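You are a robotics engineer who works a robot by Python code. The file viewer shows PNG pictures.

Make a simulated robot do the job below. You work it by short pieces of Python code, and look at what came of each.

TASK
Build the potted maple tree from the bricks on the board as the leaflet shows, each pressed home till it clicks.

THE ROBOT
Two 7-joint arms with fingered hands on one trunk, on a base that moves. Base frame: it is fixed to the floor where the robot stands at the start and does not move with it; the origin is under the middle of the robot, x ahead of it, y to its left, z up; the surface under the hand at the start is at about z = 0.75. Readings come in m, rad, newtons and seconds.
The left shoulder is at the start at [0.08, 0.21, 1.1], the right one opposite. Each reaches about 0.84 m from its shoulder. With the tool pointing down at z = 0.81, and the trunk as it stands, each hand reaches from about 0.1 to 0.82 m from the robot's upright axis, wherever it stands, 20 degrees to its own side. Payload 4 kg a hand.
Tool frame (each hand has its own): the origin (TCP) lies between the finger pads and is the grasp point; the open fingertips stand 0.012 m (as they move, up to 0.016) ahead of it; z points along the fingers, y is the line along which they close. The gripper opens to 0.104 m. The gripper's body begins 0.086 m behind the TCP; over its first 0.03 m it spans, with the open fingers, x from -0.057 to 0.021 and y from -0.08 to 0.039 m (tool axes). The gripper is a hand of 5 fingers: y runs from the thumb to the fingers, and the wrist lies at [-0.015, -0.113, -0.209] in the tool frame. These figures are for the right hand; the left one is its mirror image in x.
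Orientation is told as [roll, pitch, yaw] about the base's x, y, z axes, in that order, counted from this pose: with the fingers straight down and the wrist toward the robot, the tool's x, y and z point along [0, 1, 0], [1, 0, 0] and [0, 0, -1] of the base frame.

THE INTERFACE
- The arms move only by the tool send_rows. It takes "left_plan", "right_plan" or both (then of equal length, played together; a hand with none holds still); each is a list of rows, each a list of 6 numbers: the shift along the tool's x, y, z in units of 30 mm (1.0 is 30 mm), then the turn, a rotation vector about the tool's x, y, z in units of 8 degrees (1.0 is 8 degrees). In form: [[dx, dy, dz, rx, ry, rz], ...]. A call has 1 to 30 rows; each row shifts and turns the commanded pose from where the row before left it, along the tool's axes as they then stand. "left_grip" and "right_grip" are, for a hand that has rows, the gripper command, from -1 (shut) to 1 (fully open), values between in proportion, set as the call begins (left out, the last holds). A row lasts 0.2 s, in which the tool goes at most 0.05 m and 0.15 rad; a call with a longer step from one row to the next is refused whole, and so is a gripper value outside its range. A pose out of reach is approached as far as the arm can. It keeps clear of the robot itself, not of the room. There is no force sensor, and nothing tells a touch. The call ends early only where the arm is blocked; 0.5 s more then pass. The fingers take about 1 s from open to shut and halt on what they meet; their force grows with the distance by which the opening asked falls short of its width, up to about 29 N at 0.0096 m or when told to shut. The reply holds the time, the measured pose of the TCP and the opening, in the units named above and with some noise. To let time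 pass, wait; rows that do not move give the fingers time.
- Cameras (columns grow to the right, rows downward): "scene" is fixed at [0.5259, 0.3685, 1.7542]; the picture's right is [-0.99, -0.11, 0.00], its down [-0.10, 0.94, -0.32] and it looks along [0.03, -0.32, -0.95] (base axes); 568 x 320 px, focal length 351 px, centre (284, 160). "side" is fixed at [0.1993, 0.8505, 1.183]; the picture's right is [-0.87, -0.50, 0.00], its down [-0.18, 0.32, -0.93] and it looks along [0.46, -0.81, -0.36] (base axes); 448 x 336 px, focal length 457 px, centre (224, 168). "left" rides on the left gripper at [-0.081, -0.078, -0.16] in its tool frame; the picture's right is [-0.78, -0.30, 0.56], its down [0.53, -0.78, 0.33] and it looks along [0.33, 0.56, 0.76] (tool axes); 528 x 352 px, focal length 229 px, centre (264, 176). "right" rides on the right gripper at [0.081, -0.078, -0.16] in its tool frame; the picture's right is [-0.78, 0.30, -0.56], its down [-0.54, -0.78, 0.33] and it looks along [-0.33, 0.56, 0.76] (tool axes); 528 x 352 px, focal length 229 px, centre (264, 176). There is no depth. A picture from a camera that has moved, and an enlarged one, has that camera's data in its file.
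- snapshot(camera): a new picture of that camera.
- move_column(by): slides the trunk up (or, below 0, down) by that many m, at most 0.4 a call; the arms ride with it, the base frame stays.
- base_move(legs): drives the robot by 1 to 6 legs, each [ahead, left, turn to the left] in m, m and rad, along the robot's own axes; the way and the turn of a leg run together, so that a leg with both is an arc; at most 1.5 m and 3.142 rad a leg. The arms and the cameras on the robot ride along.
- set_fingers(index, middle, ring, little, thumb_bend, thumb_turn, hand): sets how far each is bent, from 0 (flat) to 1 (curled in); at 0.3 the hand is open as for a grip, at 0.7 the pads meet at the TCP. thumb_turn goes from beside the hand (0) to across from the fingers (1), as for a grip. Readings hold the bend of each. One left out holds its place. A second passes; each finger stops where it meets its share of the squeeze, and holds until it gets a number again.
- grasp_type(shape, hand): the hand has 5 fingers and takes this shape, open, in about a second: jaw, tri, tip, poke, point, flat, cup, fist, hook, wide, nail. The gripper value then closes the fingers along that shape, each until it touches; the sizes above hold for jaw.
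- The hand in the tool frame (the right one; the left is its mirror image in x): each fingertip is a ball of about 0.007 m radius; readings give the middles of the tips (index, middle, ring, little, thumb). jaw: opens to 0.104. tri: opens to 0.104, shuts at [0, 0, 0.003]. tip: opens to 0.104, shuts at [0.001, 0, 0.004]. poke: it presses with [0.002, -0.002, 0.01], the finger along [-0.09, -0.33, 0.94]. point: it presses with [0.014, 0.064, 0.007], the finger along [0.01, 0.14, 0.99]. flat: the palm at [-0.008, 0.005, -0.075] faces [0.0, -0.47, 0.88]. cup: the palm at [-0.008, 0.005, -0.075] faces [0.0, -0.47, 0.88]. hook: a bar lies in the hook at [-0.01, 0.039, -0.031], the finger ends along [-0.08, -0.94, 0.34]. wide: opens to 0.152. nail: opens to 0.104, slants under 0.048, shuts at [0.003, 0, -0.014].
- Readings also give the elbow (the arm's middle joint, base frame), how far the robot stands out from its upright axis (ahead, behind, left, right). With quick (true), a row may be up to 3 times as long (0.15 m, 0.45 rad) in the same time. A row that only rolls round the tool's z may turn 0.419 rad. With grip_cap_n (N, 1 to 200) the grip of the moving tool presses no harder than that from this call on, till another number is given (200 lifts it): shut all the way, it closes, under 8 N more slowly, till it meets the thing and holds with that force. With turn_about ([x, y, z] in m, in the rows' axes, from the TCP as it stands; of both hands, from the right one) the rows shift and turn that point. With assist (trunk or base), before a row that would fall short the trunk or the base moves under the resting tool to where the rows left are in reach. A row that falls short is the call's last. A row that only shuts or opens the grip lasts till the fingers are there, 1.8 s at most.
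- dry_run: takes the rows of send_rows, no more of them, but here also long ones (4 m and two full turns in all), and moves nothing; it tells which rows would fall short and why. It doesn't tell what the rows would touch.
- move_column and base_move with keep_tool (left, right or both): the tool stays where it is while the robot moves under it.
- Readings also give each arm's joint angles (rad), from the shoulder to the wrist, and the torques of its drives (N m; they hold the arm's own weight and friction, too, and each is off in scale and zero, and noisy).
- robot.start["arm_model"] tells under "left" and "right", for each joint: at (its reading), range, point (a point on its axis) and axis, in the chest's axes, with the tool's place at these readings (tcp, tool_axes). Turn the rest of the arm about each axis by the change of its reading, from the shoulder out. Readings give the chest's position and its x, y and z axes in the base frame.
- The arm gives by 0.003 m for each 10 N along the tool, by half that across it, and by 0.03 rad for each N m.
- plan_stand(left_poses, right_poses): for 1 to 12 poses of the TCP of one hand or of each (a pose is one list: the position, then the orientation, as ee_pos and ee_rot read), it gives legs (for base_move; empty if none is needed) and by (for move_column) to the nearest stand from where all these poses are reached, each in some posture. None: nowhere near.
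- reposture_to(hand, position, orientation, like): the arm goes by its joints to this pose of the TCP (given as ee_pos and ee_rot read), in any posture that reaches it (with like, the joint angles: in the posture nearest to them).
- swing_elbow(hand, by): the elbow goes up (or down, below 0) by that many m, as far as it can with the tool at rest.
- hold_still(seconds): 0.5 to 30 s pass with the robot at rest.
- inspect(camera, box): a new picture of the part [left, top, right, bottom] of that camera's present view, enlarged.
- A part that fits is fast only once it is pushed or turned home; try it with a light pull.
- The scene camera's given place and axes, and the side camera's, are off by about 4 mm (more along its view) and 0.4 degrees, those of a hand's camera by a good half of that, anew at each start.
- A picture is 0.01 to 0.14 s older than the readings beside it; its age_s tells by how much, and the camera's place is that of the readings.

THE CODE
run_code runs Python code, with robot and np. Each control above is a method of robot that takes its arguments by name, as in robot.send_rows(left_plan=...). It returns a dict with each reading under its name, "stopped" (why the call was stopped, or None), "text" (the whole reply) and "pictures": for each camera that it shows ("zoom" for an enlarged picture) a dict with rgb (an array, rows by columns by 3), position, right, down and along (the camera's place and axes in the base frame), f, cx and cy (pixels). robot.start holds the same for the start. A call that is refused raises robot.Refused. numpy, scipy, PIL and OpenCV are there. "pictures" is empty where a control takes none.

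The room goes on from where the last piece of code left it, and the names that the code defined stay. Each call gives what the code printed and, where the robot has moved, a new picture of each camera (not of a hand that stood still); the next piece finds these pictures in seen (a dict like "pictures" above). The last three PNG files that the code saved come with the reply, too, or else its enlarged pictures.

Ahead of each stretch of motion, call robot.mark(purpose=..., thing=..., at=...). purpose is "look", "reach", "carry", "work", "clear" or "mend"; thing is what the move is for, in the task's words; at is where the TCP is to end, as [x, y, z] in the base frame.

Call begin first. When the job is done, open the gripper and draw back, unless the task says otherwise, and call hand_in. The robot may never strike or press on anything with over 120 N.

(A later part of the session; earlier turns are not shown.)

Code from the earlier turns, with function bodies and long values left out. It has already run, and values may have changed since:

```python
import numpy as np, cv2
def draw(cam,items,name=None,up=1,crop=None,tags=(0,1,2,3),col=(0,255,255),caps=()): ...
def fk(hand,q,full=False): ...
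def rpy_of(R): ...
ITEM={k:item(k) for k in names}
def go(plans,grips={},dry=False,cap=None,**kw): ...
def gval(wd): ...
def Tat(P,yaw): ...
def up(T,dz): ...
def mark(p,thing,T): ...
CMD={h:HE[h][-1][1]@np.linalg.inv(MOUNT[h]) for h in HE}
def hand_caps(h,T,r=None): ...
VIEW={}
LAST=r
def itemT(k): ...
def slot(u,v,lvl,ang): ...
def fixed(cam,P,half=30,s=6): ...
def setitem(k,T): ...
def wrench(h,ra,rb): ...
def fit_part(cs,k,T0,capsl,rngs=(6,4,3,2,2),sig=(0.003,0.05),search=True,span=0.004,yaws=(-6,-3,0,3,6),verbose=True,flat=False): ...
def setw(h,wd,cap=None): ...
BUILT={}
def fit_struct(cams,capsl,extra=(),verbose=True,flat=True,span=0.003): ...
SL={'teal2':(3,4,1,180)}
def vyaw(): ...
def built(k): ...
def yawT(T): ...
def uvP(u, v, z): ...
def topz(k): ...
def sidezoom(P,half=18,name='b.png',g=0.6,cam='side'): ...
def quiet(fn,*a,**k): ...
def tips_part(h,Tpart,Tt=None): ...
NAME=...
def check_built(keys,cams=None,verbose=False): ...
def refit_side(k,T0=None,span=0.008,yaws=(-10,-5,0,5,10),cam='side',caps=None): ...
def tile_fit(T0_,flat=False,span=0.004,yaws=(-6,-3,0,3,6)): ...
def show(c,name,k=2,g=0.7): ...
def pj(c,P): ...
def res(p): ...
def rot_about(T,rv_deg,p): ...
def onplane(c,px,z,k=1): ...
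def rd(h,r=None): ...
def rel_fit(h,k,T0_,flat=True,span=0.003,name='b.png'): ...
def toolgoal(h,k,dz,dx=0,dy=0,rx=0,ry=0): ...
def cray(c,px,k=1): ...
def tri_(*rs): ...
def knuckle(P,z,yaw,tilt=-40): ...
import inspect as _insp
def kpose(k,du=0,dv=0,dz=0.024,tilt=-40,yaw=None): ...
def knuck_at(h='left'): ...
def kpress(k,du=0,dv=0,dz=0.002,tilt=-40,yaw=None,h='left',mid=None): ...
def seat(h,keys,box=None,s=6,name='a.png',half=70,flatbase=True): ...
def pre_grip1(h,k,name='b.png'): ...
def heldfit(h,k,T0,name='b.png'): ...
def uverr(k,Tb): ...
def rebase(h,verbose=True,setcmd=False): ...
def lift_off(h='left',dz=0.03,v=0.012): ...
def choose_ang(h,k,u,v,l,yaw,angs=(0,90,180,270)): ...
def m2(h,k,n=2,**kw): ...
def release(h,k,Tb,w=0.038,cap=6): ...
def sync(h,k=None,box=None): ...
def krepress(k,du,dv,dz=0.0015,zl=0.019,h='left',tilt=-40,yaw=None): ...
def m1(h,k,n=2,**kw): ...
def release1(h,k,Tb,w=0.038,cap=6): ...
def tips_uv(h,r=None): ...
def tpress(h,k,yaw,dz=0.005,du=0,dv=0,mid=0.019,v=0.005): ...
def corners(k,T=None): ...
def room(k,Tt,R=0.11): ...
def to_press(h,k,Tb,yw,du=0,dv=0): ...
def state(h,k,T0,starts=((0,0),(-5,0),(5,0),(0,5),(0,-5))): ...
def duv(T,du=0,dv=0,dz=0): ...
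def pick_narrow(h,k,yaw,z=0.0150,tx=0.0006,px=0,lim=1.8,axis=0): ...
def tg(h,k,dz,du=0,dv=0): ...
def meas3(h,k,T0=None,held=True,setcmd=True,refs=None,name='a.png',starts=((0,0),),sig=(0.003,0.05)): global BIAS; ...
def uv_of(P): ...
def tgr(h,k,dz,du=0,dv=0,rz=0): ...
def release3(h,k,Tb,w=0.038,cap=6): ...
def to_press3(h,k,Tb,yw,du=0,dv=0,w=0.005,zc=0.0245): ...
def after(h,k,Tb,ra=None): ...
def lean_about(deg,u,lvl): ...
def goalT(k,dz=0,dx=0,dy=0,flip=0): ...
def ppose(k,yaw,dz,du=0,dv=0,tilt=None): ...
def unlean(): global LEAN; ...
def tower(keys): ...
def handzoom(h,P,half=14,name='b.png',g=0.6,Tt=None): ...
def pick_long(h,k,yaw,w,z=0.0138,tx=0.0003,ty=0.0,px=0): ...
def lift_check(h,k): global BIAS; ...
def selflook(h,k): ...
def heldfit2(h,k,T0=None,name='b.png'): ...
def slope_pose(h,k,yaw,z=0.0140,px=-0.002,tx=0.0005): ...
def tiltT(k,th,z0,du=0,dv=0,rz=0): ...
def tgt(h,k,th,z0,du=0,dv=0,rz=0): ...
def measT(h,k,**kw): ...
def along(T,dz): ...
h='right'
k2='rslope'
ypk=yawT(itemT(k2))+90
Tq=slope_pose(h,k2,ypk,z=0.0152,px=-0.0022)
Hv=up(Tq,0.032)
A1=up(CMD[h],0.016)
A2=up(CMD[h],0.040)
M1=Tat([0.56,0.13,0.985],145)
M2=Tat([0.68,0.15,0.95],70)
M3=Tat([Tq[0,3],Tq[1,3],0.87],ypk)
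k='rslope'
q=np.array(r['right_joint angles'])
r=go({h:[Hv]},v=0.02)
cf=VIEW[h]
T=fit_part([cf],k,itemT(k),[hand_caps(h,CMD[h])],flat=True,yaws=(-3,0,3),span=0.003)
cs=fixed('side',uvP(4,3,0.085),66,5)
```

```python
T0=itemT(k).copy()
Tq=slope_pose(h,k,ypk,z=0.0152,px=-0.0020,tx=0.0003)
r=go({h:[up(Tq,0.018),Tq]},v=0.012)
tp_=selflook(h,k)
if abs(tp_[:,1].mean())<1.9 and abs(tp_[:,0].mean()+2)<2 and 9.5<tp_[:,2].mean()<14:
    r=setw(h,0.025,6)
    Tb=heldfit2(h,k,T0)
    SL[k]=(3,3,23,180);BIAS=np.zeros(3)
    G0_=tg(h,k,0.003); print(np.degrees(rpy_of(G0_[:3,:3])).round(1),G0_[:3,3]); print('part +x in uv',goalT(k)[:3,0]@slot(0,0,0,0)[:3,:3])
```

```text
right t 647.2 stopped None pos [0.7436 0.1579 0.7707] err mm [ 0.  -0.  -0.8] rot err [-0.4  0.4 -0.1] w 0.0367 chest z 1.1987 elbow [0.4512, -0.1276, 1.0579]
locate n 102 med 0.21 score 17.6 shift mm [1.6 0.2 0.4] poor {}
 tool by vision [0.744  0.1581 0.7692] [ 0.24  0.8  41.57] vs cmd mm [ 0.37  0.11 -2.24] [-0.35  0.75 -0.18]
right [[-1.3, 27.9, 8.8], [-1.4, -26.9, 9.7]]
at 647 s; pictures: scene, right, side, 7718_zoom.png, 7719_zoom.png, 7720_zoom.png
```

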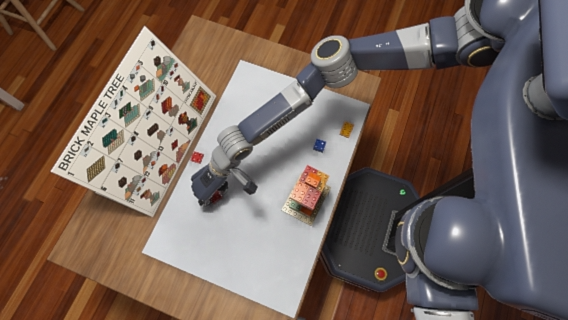

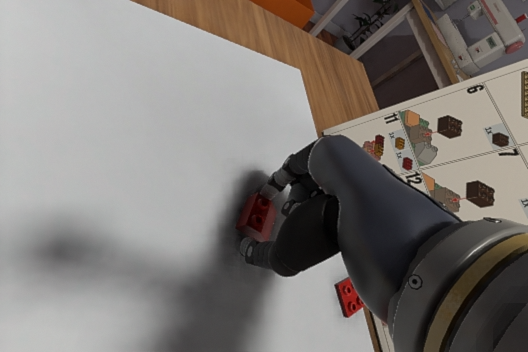

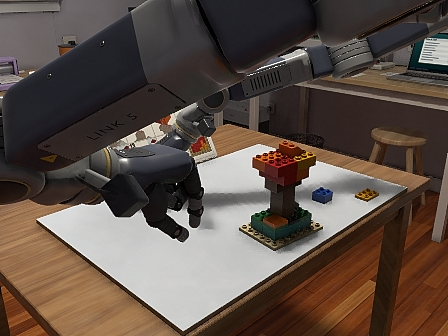

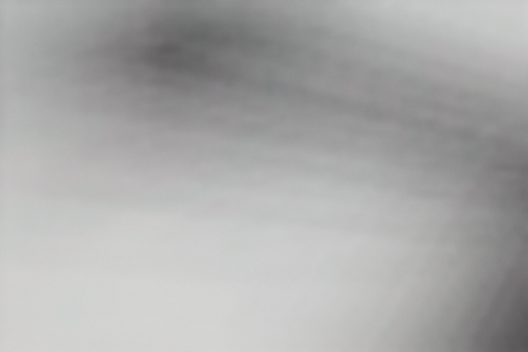

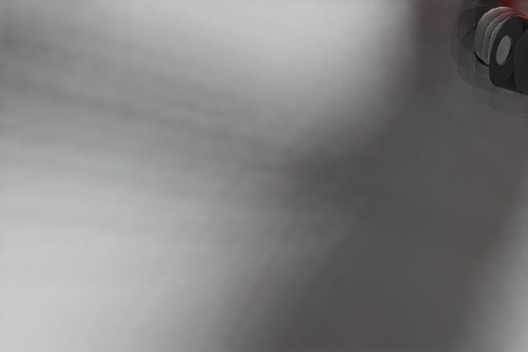

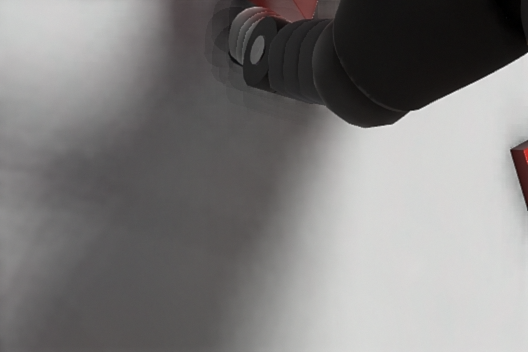

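```python
Tq=slope_pose(h,k,ypk,z=0.0148,px=-0.0022,tx=0.0003)
r=go({h:[Tq]},n=1)
r=setw(h,0.025,6)
Tb=heldfit2(h,k,T0)
SL[k]=(3,3,23,180);BIAS=np.zeros(3)
G0_=tg(h,k,0.003); print(np.degrees(rpy_of(G0_[:3,:3])).round(1),G0_[:3,3]); print('part +x in uv',goalT(k)[:3,0]@slot(0,0,0,0)[:3,:3])
mark('carry',NAME[k],tg(h,k,0.003))
r=go({h:[up(CMD[h],0.010),up(CMD[h],0.035)]},v=0.010)
print(r[h+'_gripper_width'])
Tb=heldfit2(h,k)
```

```text
right t 647.8 stopped None pos [0.7419 0.1581 0.7721] err mm [-1.5  0.   1. ] rot err [ 0.4 -0.3  0.4] w 0.0367 chest z 1.1987 elbow [0.4523, -0.1305, 1.0551]
right t 648.9 stopped None pos [0.742  0.1584 0.7721] err mm [-1.4  0.3  1. ] rot err [ 0.3 -0.3  0.4] w 0.028 chest z 1.1987 elbow [0.452, -0.131, 1.0569]
[[-0.0002, 0.0198, 0.0043], [-0.0088, -0.0036, -0.051], [0.0003, -0.0218, 0.0026]] [0.6, 0.96, 0.98, 0.99, 0.59, 1.0] [-0.32, 19.55, 4.36, 2.24, 0.14, 0.77, -0.03]
 part rslope n 80 med 0.13 score 17.8 vs guess mm [-1.67 -0.3   0.38] deg [ 1.54 -0.63  0.73] sd/px [0.37 0.06 0.52]
 in hand [-2.1 -1.2 14. ] z-ZB 0.4 tilt [-0.6 -1.5] tips [[-1.9, 21.2, 9.2], [-2.6, -20.3, 11.8]]
[ -0.4   1.3 157.7] [0.4857 0.1475 0.9204]
part +x in uv [-1.  0. -0.]
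right t 650.2 stopped None pos [0.7433 0.1574 0.8072] err mm [ 0.9 -1.1  1.6] rot err [-0.1 -0.4  0. ] w 0.0282 chest z 1.1987 elbow [0.4528, -0.1455, 1.0687]
0.0282
 part rslope n 80 med 0.09 score 19.1 vs guess mm [-0.15 -0.25 -0.05] deg [-0.62  0.53 -0.42] sd/px [0.45 0.05 0.62]
 in hand [-2.2 -1.5 14. ] z-ZB 35.4 tilt [-0.2 -0.8] tips [[-2.1, 21.4, 9.5], [-2.6, -20.2, 11.6]]
at 650 s; pictures: scene, right, side, b.png
```

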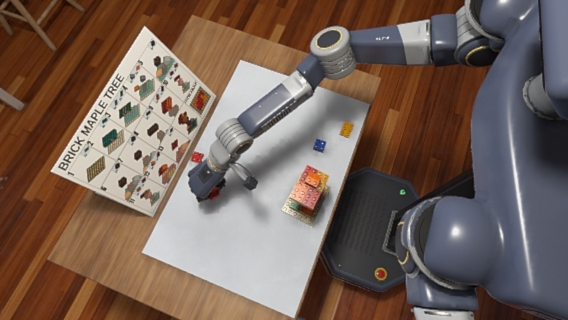

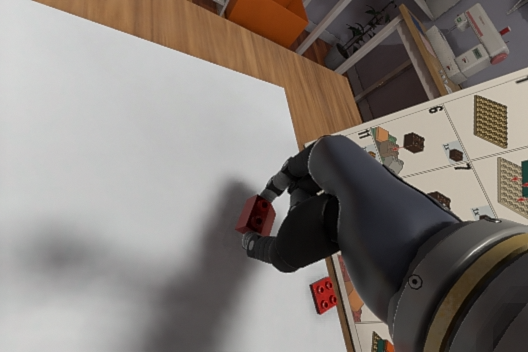

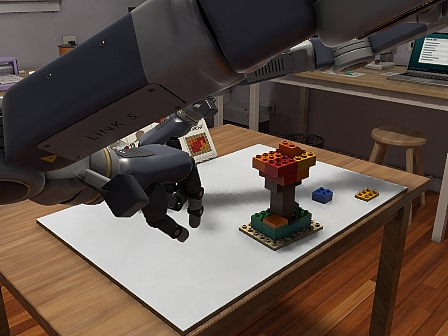

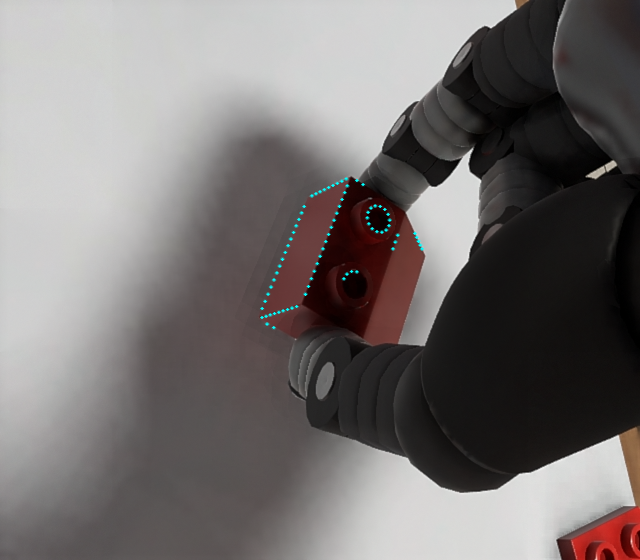

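```python
W1=Tat([0.735,0.156,0.885],52);W2=Tat([0.66,0.155,0.975],108);W3=Tat([0.565,0.155,0.99],151);W4=tg(h,k,0.052,-0.006)
r=go({h:[W1,W2,W3,W4]},dry=True,v=0.024,w=0.10)
mark('carry',NAME[k],tg(h,k,0.003))
r=go({h:[W1,W2,W3,W4]},v=0.024,w=0.10)
e=r['right_ee_pos']; 
(Tb,d),s_=quiet(measT,h,k,refs=['orange23','red23a','yellow23','oslope']); print('\n'.join(s_.split('\n')[:3]+s_.split('\n')[-4:]))
if abs(d[1])<5 and -12<d[0]<0 and not r['stopped']:
    r=go({h:[tg(h,k,0.032,-0.005),tg(h,k,0.0125,-0.004)]},v=0.008,blend=0.003)
    Tb,d=measT(h,k,refs=['orange23','red23a','yellow23','oslope'])
```

```text
26 rows; every row is in reach
right fingertips at the last pose, as now bent (base frame): [[0.464, 0.162, 0.967], [0.486, 0.162, 1.031], [0.494, 0.176, 1.038], [0.5, 0.186, 1.043], [0.503, 0.146, 0.969]]
right t 655.8 stopped None pos [0.4847 0.1529 0.9693] err mm [-3.2 -0.1 -0.2] rot err [ 0.  -0.3 -0.2] w 0.0283 chest z 1.1992 elbow [0.4713, -0.1421, 1.1094]
base n 2176 med 0.43 score 16.3 moved mm [-0.    0.04 -0.  ] deg [-0.   -0.    0.02]
locate n 2049 med 0.34 score 19.4 shift mm [ 5.8 -3.9 -2. ] poor {'teal3': 1.05, 'green2': 0.94}
part rslope n 124 med 0.21 score 19.6 vs gues
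 => uvz err [-4.78 -4.26 50.34] rot u,v,z [0.2  0.04 0.43] in hand [-3.  -0.6 15.3]
 bottom corners vs nominal [('LF', [-4.66, -4.38, 50.29]), ('LB', [-4.9, -4.38, 50.41]), ('RB', [-4.9, -4.14, 50.38]), ('RF', [-4.66, -4.14, 50.27])]
 tips [[2.88, 1.45, 208.2], [2.92, 4.05, 210.38]]

right t 657.7 stopped None pos [0.4899 0.1524 0.9303] err mm [ 2.4  2.3 -0.9] rot err [-0.3 -0.2 -0.2] w 0.0283 chest z 1.1992 elbow [0.4631, -0.1463, 1.0892]
base n 2056 med 0.43 score 15.7 moved mm [-0.01 -0.02 -0.  ] deg [-0.   -0.    0.01]
locate n 1849 med 0.32 score 18.7 shift mm [ 5.6 -4.5 -2.6] poor {'teal3': 1.21, 'green2': 0.91}
part rslope n 154 med 0.19 score 17.0 vs gues
   ref orange23 [-0.17 -0.07 -0.24] part orange23 n 218 med 0.24 score 21.4 
   ref red23a [0.17 0.13 0.16] part red23a n 177 med 0.22 score 21.6 vs
   ref yellow23 [ 0.14 -0.01 -0.13] part yellow23 n 252 med 0.21 score 22.9 
   ref oslope [-0.05 -0.11 -0.12] part oslope n 208 med 0.19 score 21.3 vs
 => uvz err [-5.22  0.7  12.23] rot u,v,z [ 0.6  -0.27 -0.06] in hand [-2.8 -0.8 15.1]
 bottom corners vs nominal [('LF', [-5.23, 0.72, 11.99]), ('LB', [-5.2, 0.71, 12.33]), ('RB', [-5.2, 0.68, 12.47]), ('RF', [-5.23, 0.68, 12.14])]
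 tips [[2.83, 1.75, 169.93], [2.89, 4.35, 171.97]]
at 658 s; pictures: scene, right, side, a.png
```

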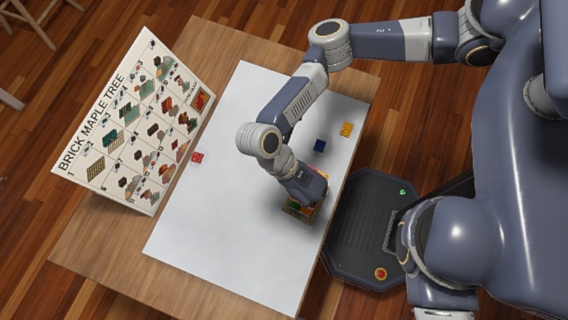

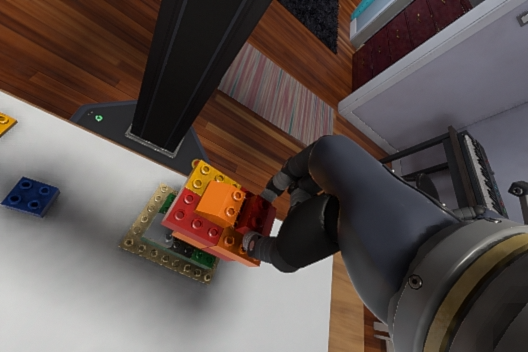

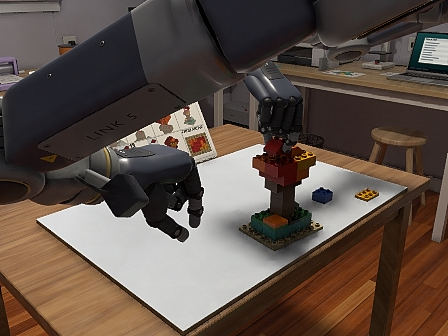

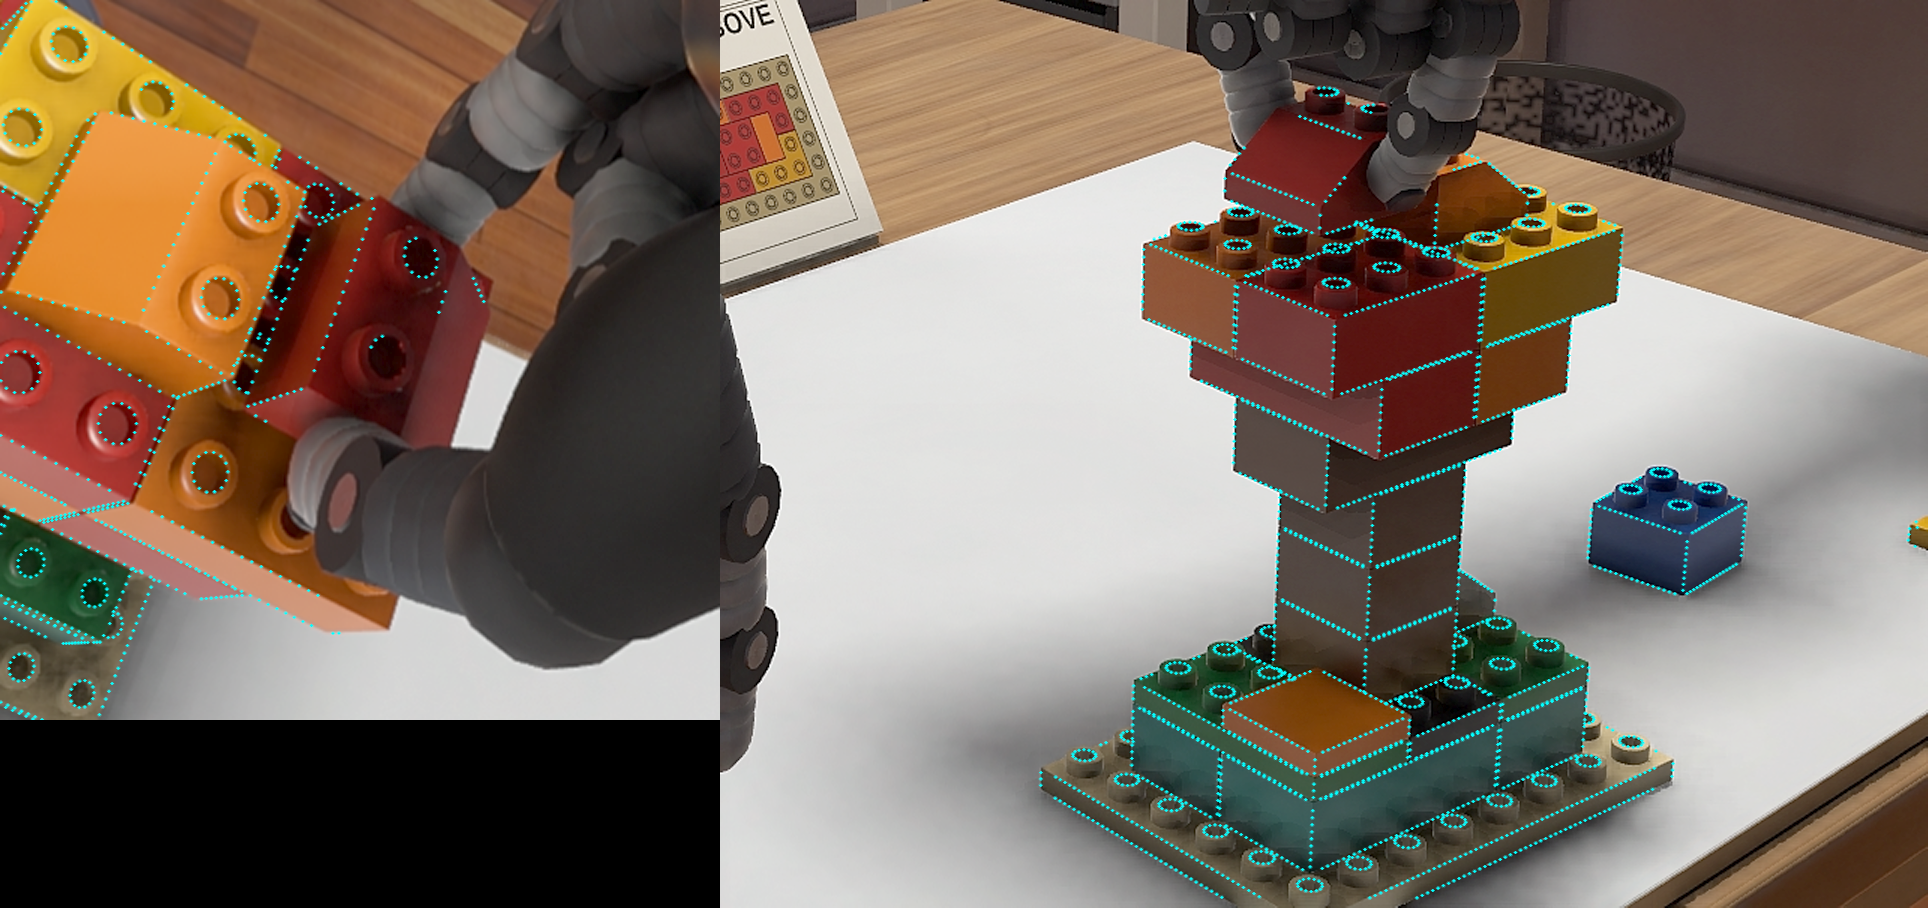

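```python
RF=['orange23','red23a','yellow23','oslope']
r=go({h:[tg(h,k,0.0085,-0.0015),tg(h,k,0.0066,-0.0007)]},v=0.0025,blend=0.001)
Tb,d=measT(h,k,refs=RF)
```

```text
right t 659.0 stopped None pos [0.4881 0.1474 0.9249] err mm [ 1.8  0.3 -0.1] rot err [-0.3 -0.6 -0. ] w 0.0283 chest z 1.1992 elbow [0.464, -0.1536, 1.0878]
base n 1986 med 0.42 score 15.7 moved mm [ 0.02 -0.05 -0.  ] deg [-0.   -0.   -0.04]
locate n 1865 med 0.34 score 18.6 shift mm [ 5.5 -5.9 -0.4] poor {'teal2': 0.76, 'teal3': 1.49}
part rslope n 134 med 0.22 score 17.1 vs gues
   ref orange23 [-0.33 -0.11 -0.36] part orange23 n 177 med 0.19 score 21.9 
   ref red23a [0.16 0.15 0.23] part red23a n 172 med 0.23 score 21.4 vs
   ref yellow23 [ 0.13 -0.02 -0.15] part yellow23 n 250 med 0.18 score 22.8 
   ref oslope [-0.04 -0.12 -0.14] part oslope n 194 med 0.19 score 21.3 vs
 => uvz err [-0.32  0.81  6.72] rot u,v,z [ 0.11  0.08 -0.09] in hand [-2.7 -0.8 15.1]
 bottom corners vs nominal [('LF', [-0.34, 0.84, 6.71]), ('LB', [-0.29, 0.84, 6.77]), ('RB', [-0.29, 0.79, 6.73]), ('RF', [-0.34, 0.79, 6.67])]
 tips [[3.14, 1.75, 164.44], [3.2, 4.35, 166.26]]
at 659 s; pictures: scene, right, side, a.png
```

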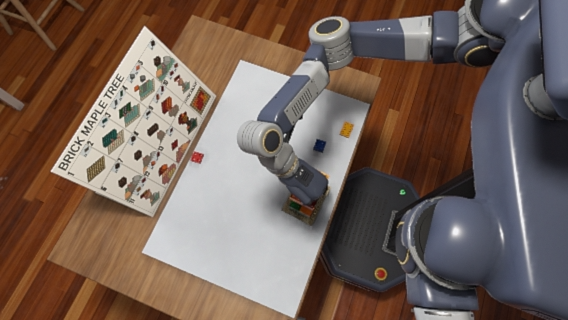

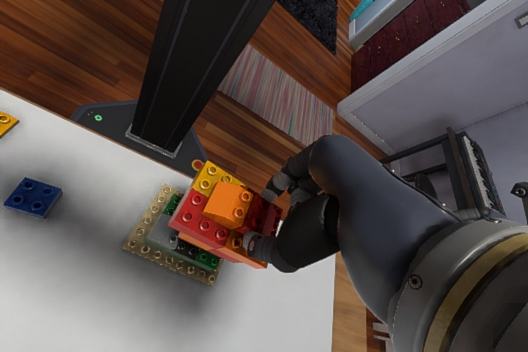

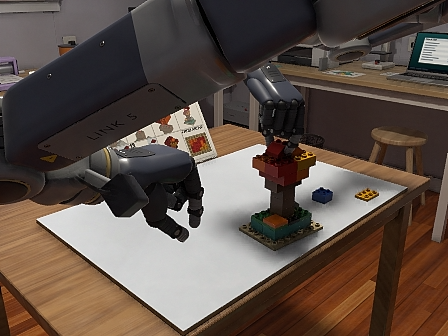

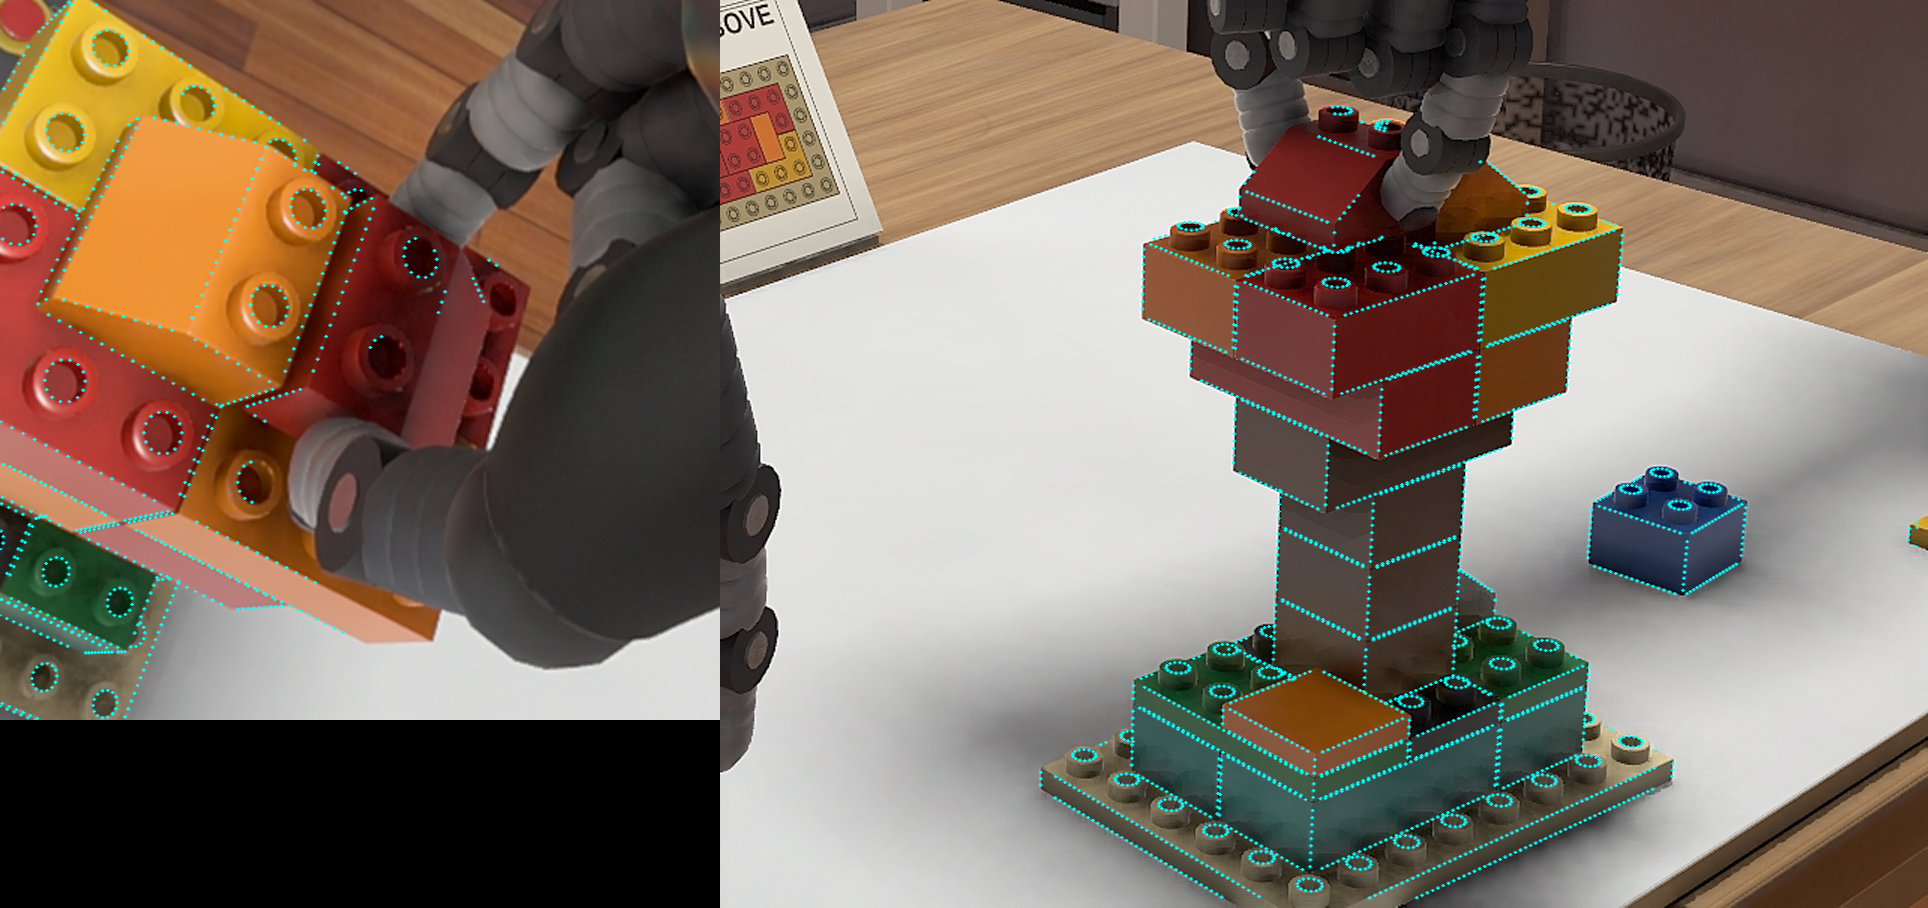

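```python
r=go({h:[tg(h,k,0.0056,-0.0002,0),tg(h,k,0.0028,-0.0002,0)]},v=0.0013,blend=0.0005)
Tb,d=measT(h,k,refs=RF)
```

```text
right t 660.1 stopped None pos [0.4872 0.1485 0.9215] err mm [1.1 1.8 0.4] rot err [-0.2  0.   0.2] w 0.0284 chest z 1.1992 elbow [0.4636, -0.1525, 1.0882]
base n 1962 med 0.43 score 15.7 moved mm [-0.18 -0.06 -0.  ] deg [-0.   -0.   -0.02]
locate n 1828 med 0.34 score 18.7 shift mm [ 5.8 -4.6 -1.7] poor {'teal2': 0.79, 'teal3': 1.66}
part rslope n 137 med 0.29 score 18.3 vs gues
   ref orange23 [-0.12 -0.1  -0.12] part orange23 n 156 med 0.19 score 22.3 
   ref red23a [ 0.1   0.1  -0.02] part red23a n 172 med 0.22 score 21.6 vs
   ref yellow23 [ 0.11 -0.11 -0.28] part yellow23 n 241 med 0.23 score 22.8 
   ref oslope [ 0.03 -0.03  0.02] part oslope n 196 med 0.21 score 21.7 vs
 => uvz err [0.28 0.07 3.5 ] rot u,v,z [-0.14  0.52 -0.38] in hand [-2.5 -0.9 14.5]
 bottom corners vs nominal [('LF', [0.17, 0.17, 3.69]), ('LB', [0.39, 0.17, 3.61]), ('RB', [0.39, -0.04, 3.32]), ('RF', [0.17, -0.04, 3.4])]
 tips [[3.16, 1.71, 160.92], [3.21, 4.31, 162.44]]
at 660 s; pictures: scene, right, side, a.png
```

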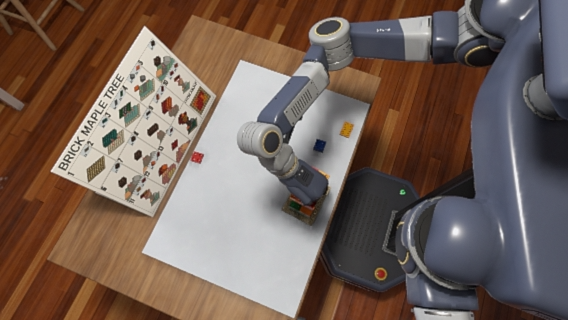

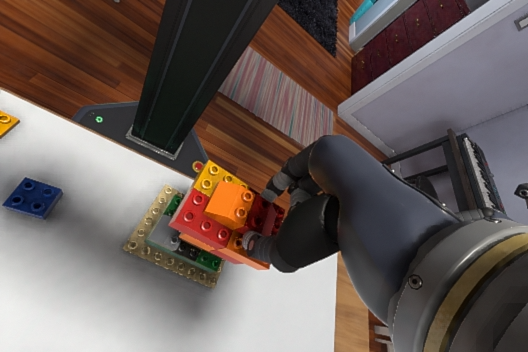

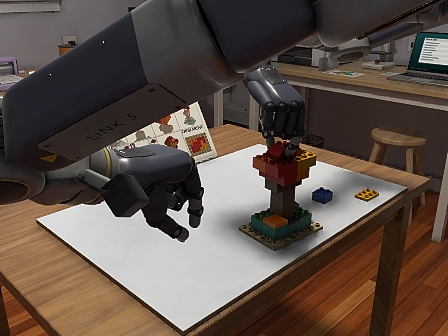

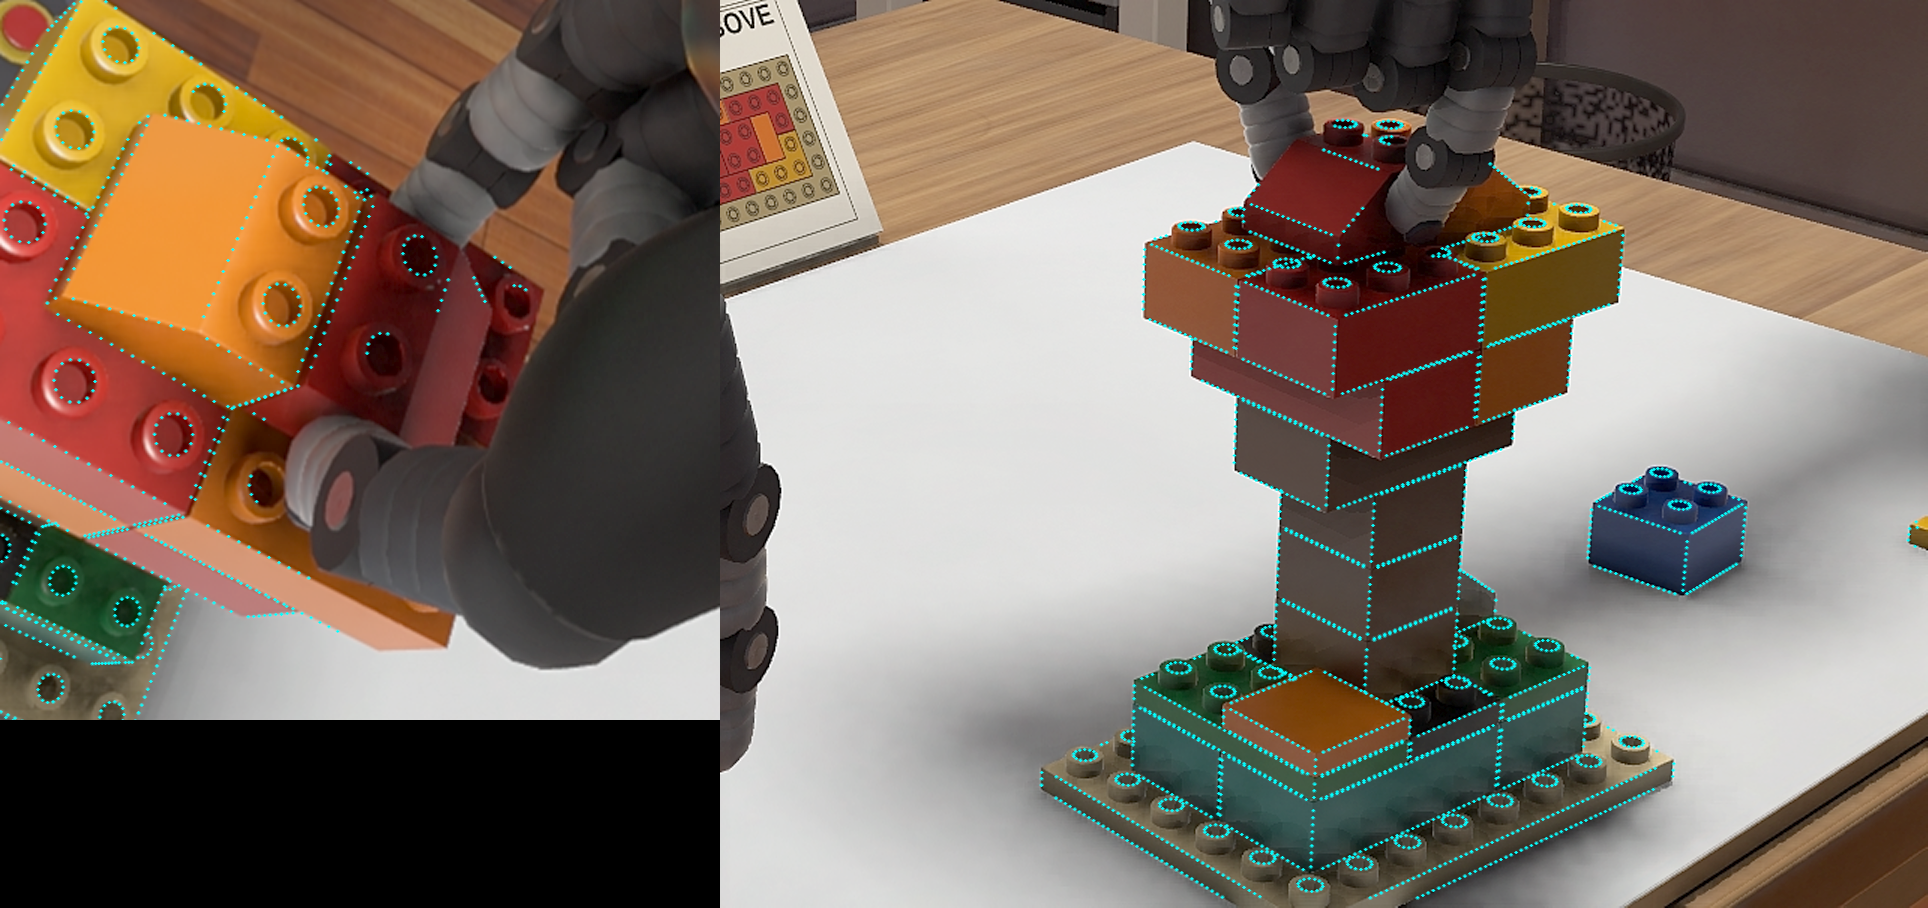

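```python
mark('clear',NAME[k],up(CMD[h],0.024))
r=go({h:[up(CMD[h],0.0010)]},grips={h:gval(0.038)},cap=6,n=2)
(Tb,d),s_=quiet(meas3,h,k,T0=Tb,held=False,refs=RF); print(s_.strip().split('\n')[-1])
if abs(d[0])<0.8 and abs(d[1])<0.8 and d[2]<4.4:
    yw=vyaw()+180
    Tb=to_press3(h,k,Tb,yw,du=0.17,dv=-0.04,w=0.003,zc=0.0255)
```

```text
right t 661.6 stopped None pos [0.4871 0.149  0.9216] err mm [ 1.2  2.5 -0.8] rot err [-0.1 -0.3 -0.1] w 0.0372 chest z 1.1992 elbow [0.4644, -0.1502, 1.0849]
 => uvz err [0.19 0.03 3.41] rot u,v,z [ 0.17  0.81 -0.21] in hand [-2.3 -1.3 14.7]
right t 662.9 stopped None pos [0.4868 0.1465 0.9486] err mm [ 0.4 -0.   0.4] rot err [-0.  -0.4  0.2] w 0.0373 chest z 1.1992 elbow [0.4665, -0.145, 1.0933]
right t 664.8 stopped None pos [0.4867 0.1467 0.9486] err mm [0.3 0.2 0.4] rot err [-0.1 -0.4  0.2] w 0.0034 chest z 1.1992 elbow [0.4665, -0.145, 1.0933]
[[0.0018, 0.0046, 0.0031], [-0.0091, -0.0046, -0.0497], [-0.0002, -0.0068, 0.002]] [0.71, 0.94, 0.97, 0.98, 0.68, 1.0] [-0.57, 16.6, 5.88, 1.95, 0.86, -0.15, -0.04]
 => uvz err [0.13 0.19 3.54] rot u,v,z [0.6  0.73 0.16] in hand [-2.9 -1.8 41.6]
[[3.31, 2.71, 189.34], [3.18, 3.43, 189.95]] 166.4
at 665 s; pictures: scene, right, side, a.png
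```

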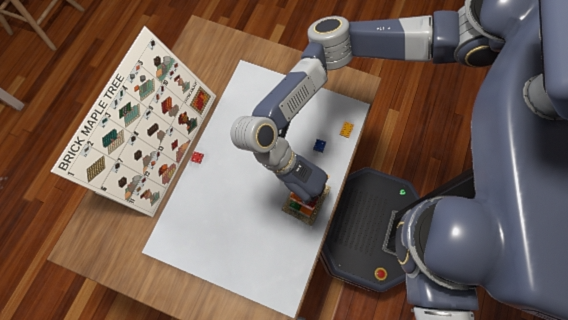

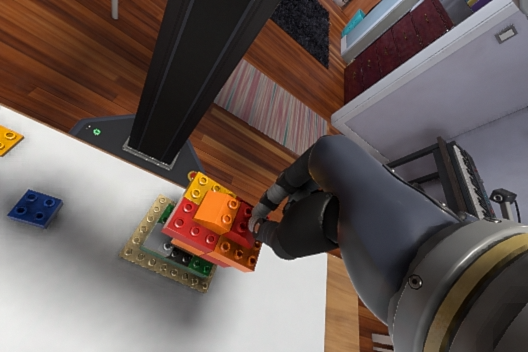

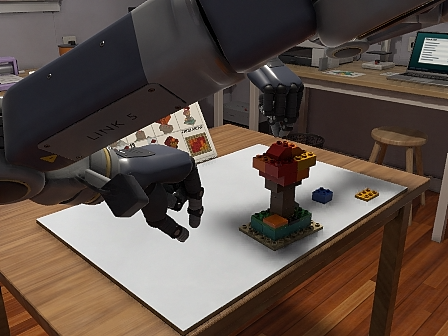

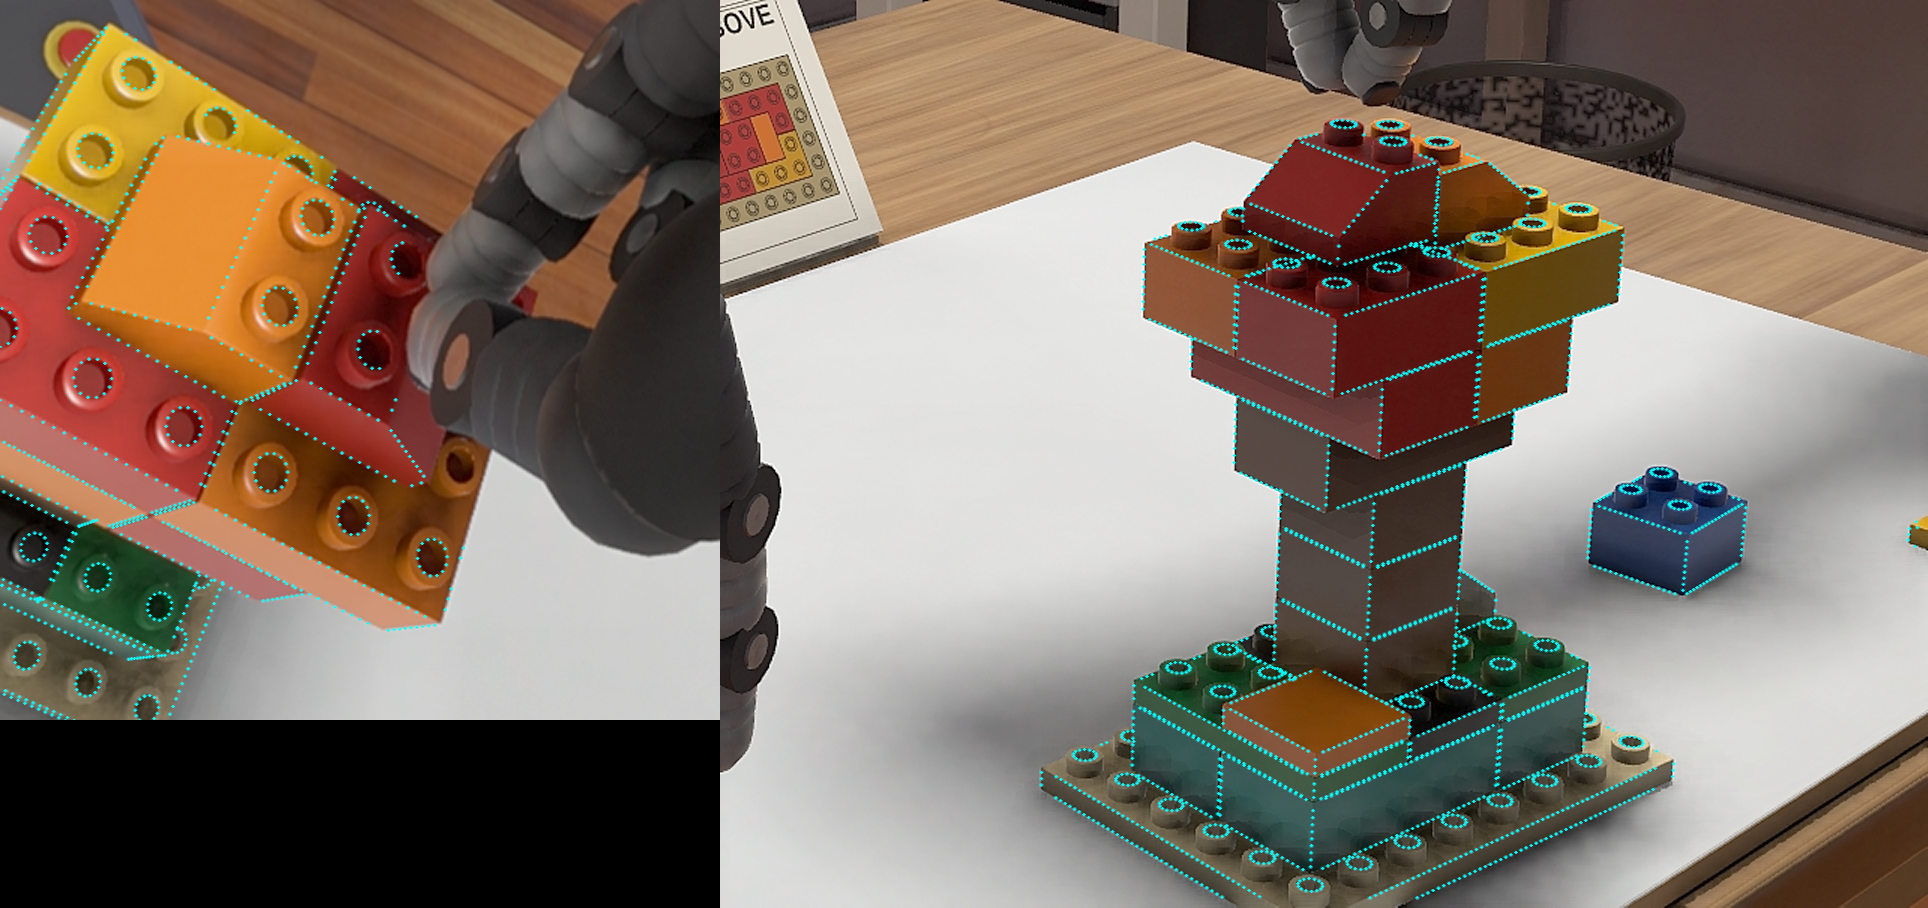

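```python
r=go({h:[ppose(k,yw,0.0225,0.22,-0.04)]},grips={h:gval(0.0062)},cap=200,n=3)
r=setw(h,0.0062,200) if False else r
(Tb,d),s_=quiet(meas3,h,k,T0=Tb,held=False,refs=RF); print(s_.strip().split('\n')[-1])
print(tips_uv(h).tolist(),r['right_fingertips'],r['right_gripper_width'])
```

```text
right t 665.7 stopped None pos [0.4866 0.1462 0.9461] err mm [0.5 0.4 0.9] rot err [-0.  -0.3 -0.3] w 0.0066 chest z 1.1992 elbow [0.4647, -0.1479, 1.0936]
 => uvz err [0.39 0.24 3.51] rot u,v,z [ 0.56  0.42 -0.15] in hand [-3.3 -3.1 37.9]
[[3.32, 2.26, 184.76], [3.22, 3.62, 185.29]] [[0.0014, 0.0103, 0.0043], [-0.0091, -0.0025, -0.047], [-0.0247, -0.0065, -0.0556], [-0.0366, -0.008, -0.0617], [-0.0002, -0.0113, 0.0028]] 0.0066
at 666 s; pictures: scene, right, side, a.png
```

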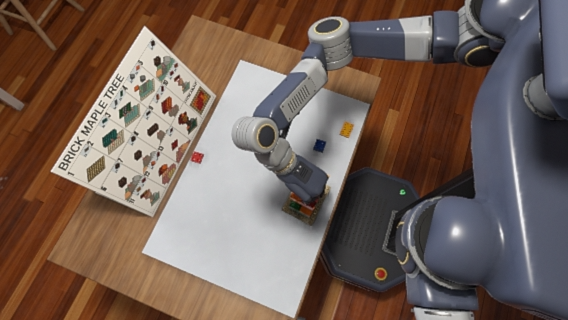

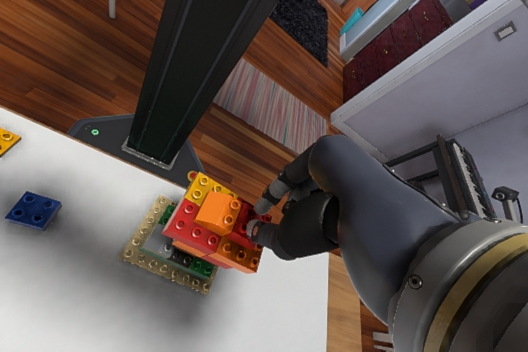

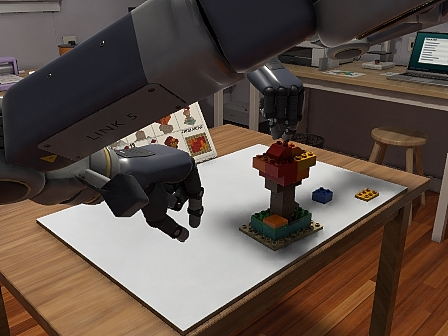

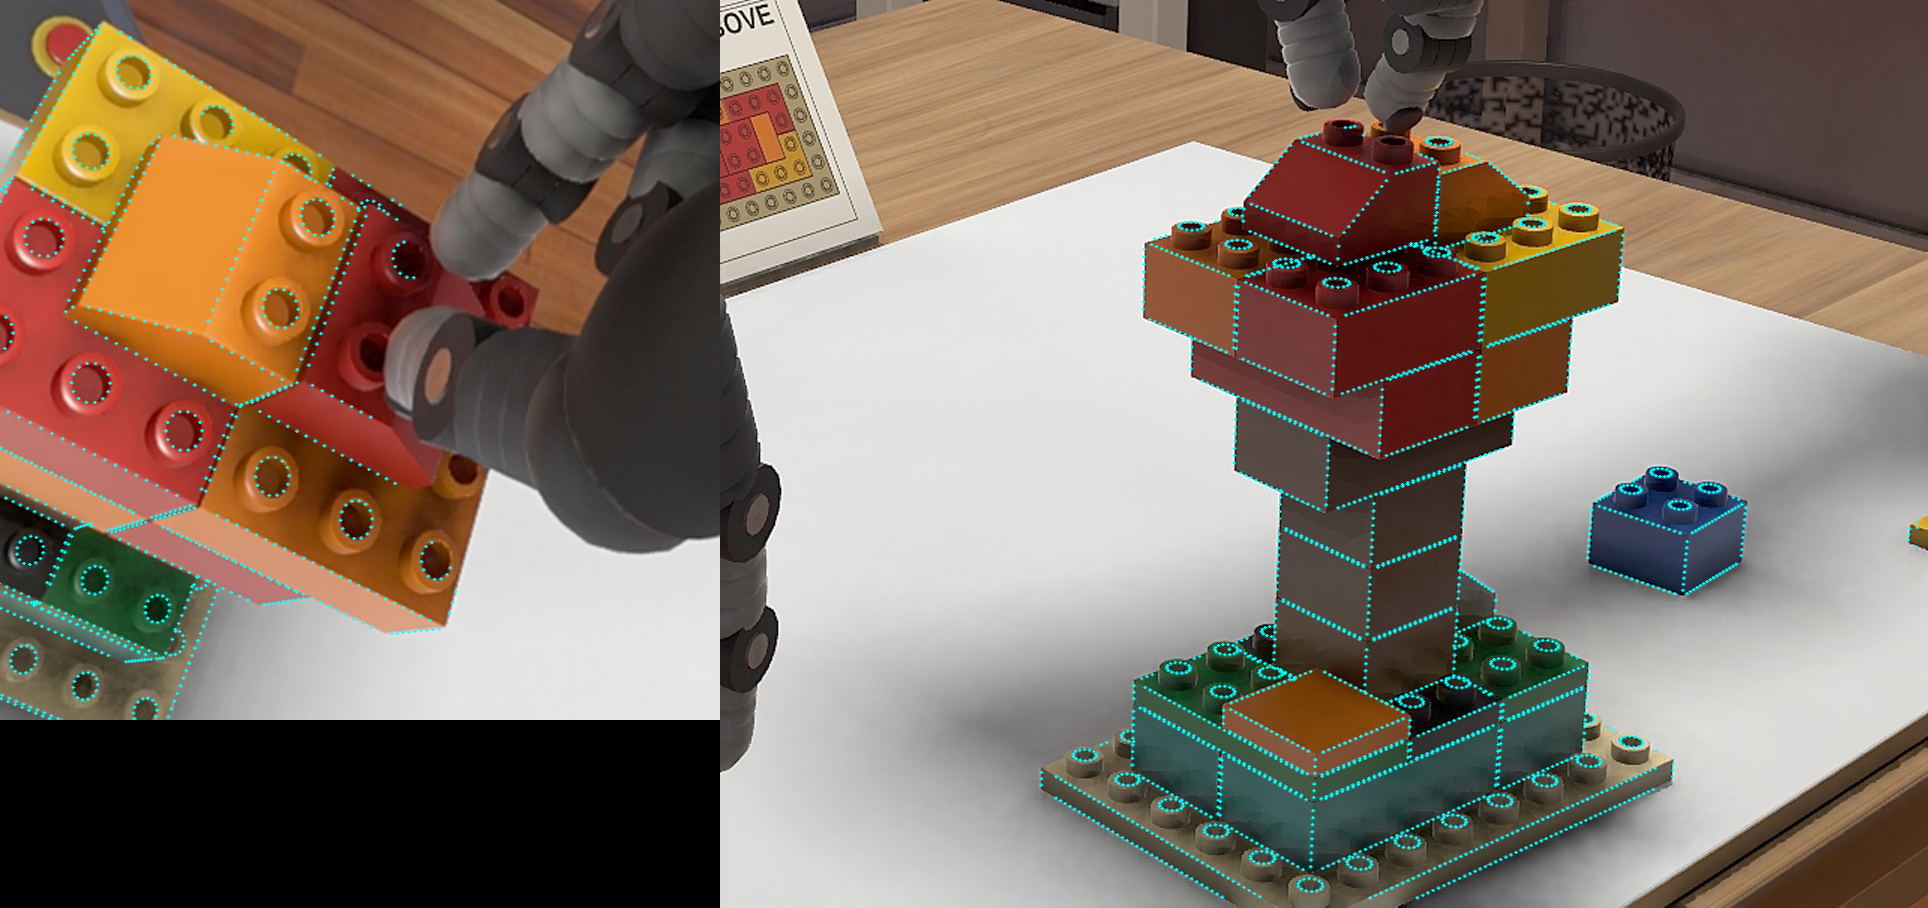

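```python
ra=LAST
tc=np.array(tips_uv(h))[:,:2].mean(0); sh=(np.array([3.32,3.0])-tc)*0.016
Pa=duv(CMD[h],sh[0],sh[1],0); z0_=Pa[2,3]
P1=Pa.copy();P1[2,3]=ppose(k,yw,0.020)[2,3];P2=Pa.copy();P2[2,3]=ppose(k,yw,0.0070)[2,3]
r=go({h:[P1,P2]},v=0.0022,blend=0.001)
print(wrench(h,ra,r))
Tb,d=after(h,k,Tb); tower(['brownA','brownC','brown24','red24'])
```

```text
right t 668.0 stopped None pos [0.4859 0.1465 0.9379] err mm [0.1 1.7 8.2] rot err [ 0.2  0.1 -0. ] w 0.0063 chest z 1.199 elbow [0.4677, -0.1482, 1.0909]
(array([ -0.4669,   0.1299, -19.7581]), array([ 0.79, -0.04, -0.3 ,  0.1 ,  0.11,  0.03, -0.02]))
base n 1975 med 0.44 score 15.5 moved mm [ 0.01  0.04 -0.  ] deg [-0.   -0.    0.02]
locate n 1895 med 0.34 score 18.7 shift mm [ 5.4 -3.3 -0.7] poor {'teal3': 1.48}
part rslope n 146 med 0.16 score 18.9 vs gues
   ref red23a [0.09 0.12 0.07] part red23a n 170 med 0.23 score 21.7 vs
   ref orange23 [-0.2  -0.15 -0.26] part orange23 n 212 med 0.22 score 23.1 
   ref red23b [ 0.25 -0.12 -0.49] part red23b n 182 med 0.29 score 17.1 vs
   ref yellow23 [ 0.08 -0.1  -0.21] part yellow23 n 243 med 0.22 score 22.7 
   ref oslope [-0.01 -0.12 -0.11] part oslope n 214 med 0.18 score 21.5 vs
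 => uvz err [0.31 0.34 0.95] rot u,v,z [ 4.01 -1.38 -0.11] in hand [-3.1 -3.6 32.8]
corners [([2.02, 2.02], -0.6), ([2.03, 4.01], 1.7), ([4.03, 4.01], 2.4), ([4.02, 2.01], 0.2)]
tips [[3.27, 2.37, 177.39], [3.22, 3.59, 177.46]] top 166.4
brownA [-0.52 -0.41  0.29] [-0.54  0.94 -0.47] part brownA n 73 med 0.37 score 11.2 vs gues
brownC [-0.25 -0.24  0.04] [-0.55  0.13  0.05] part brownC n 70 med 0.14 score 11.3 vs gues
brown24 [-0.28 -0.27  0.06] [-0.01  0.08  0.22] part brown24 n 86 med 0.19 score 16.8 vs gue
red24 [-0.12 -0.22 -0.25] [ 0.39 -0.24  0.19] part red24 n 87 med 0.1 score 17.3 vs guess
at 668 s; pictures: scene, right, side, a.png, c.png
```

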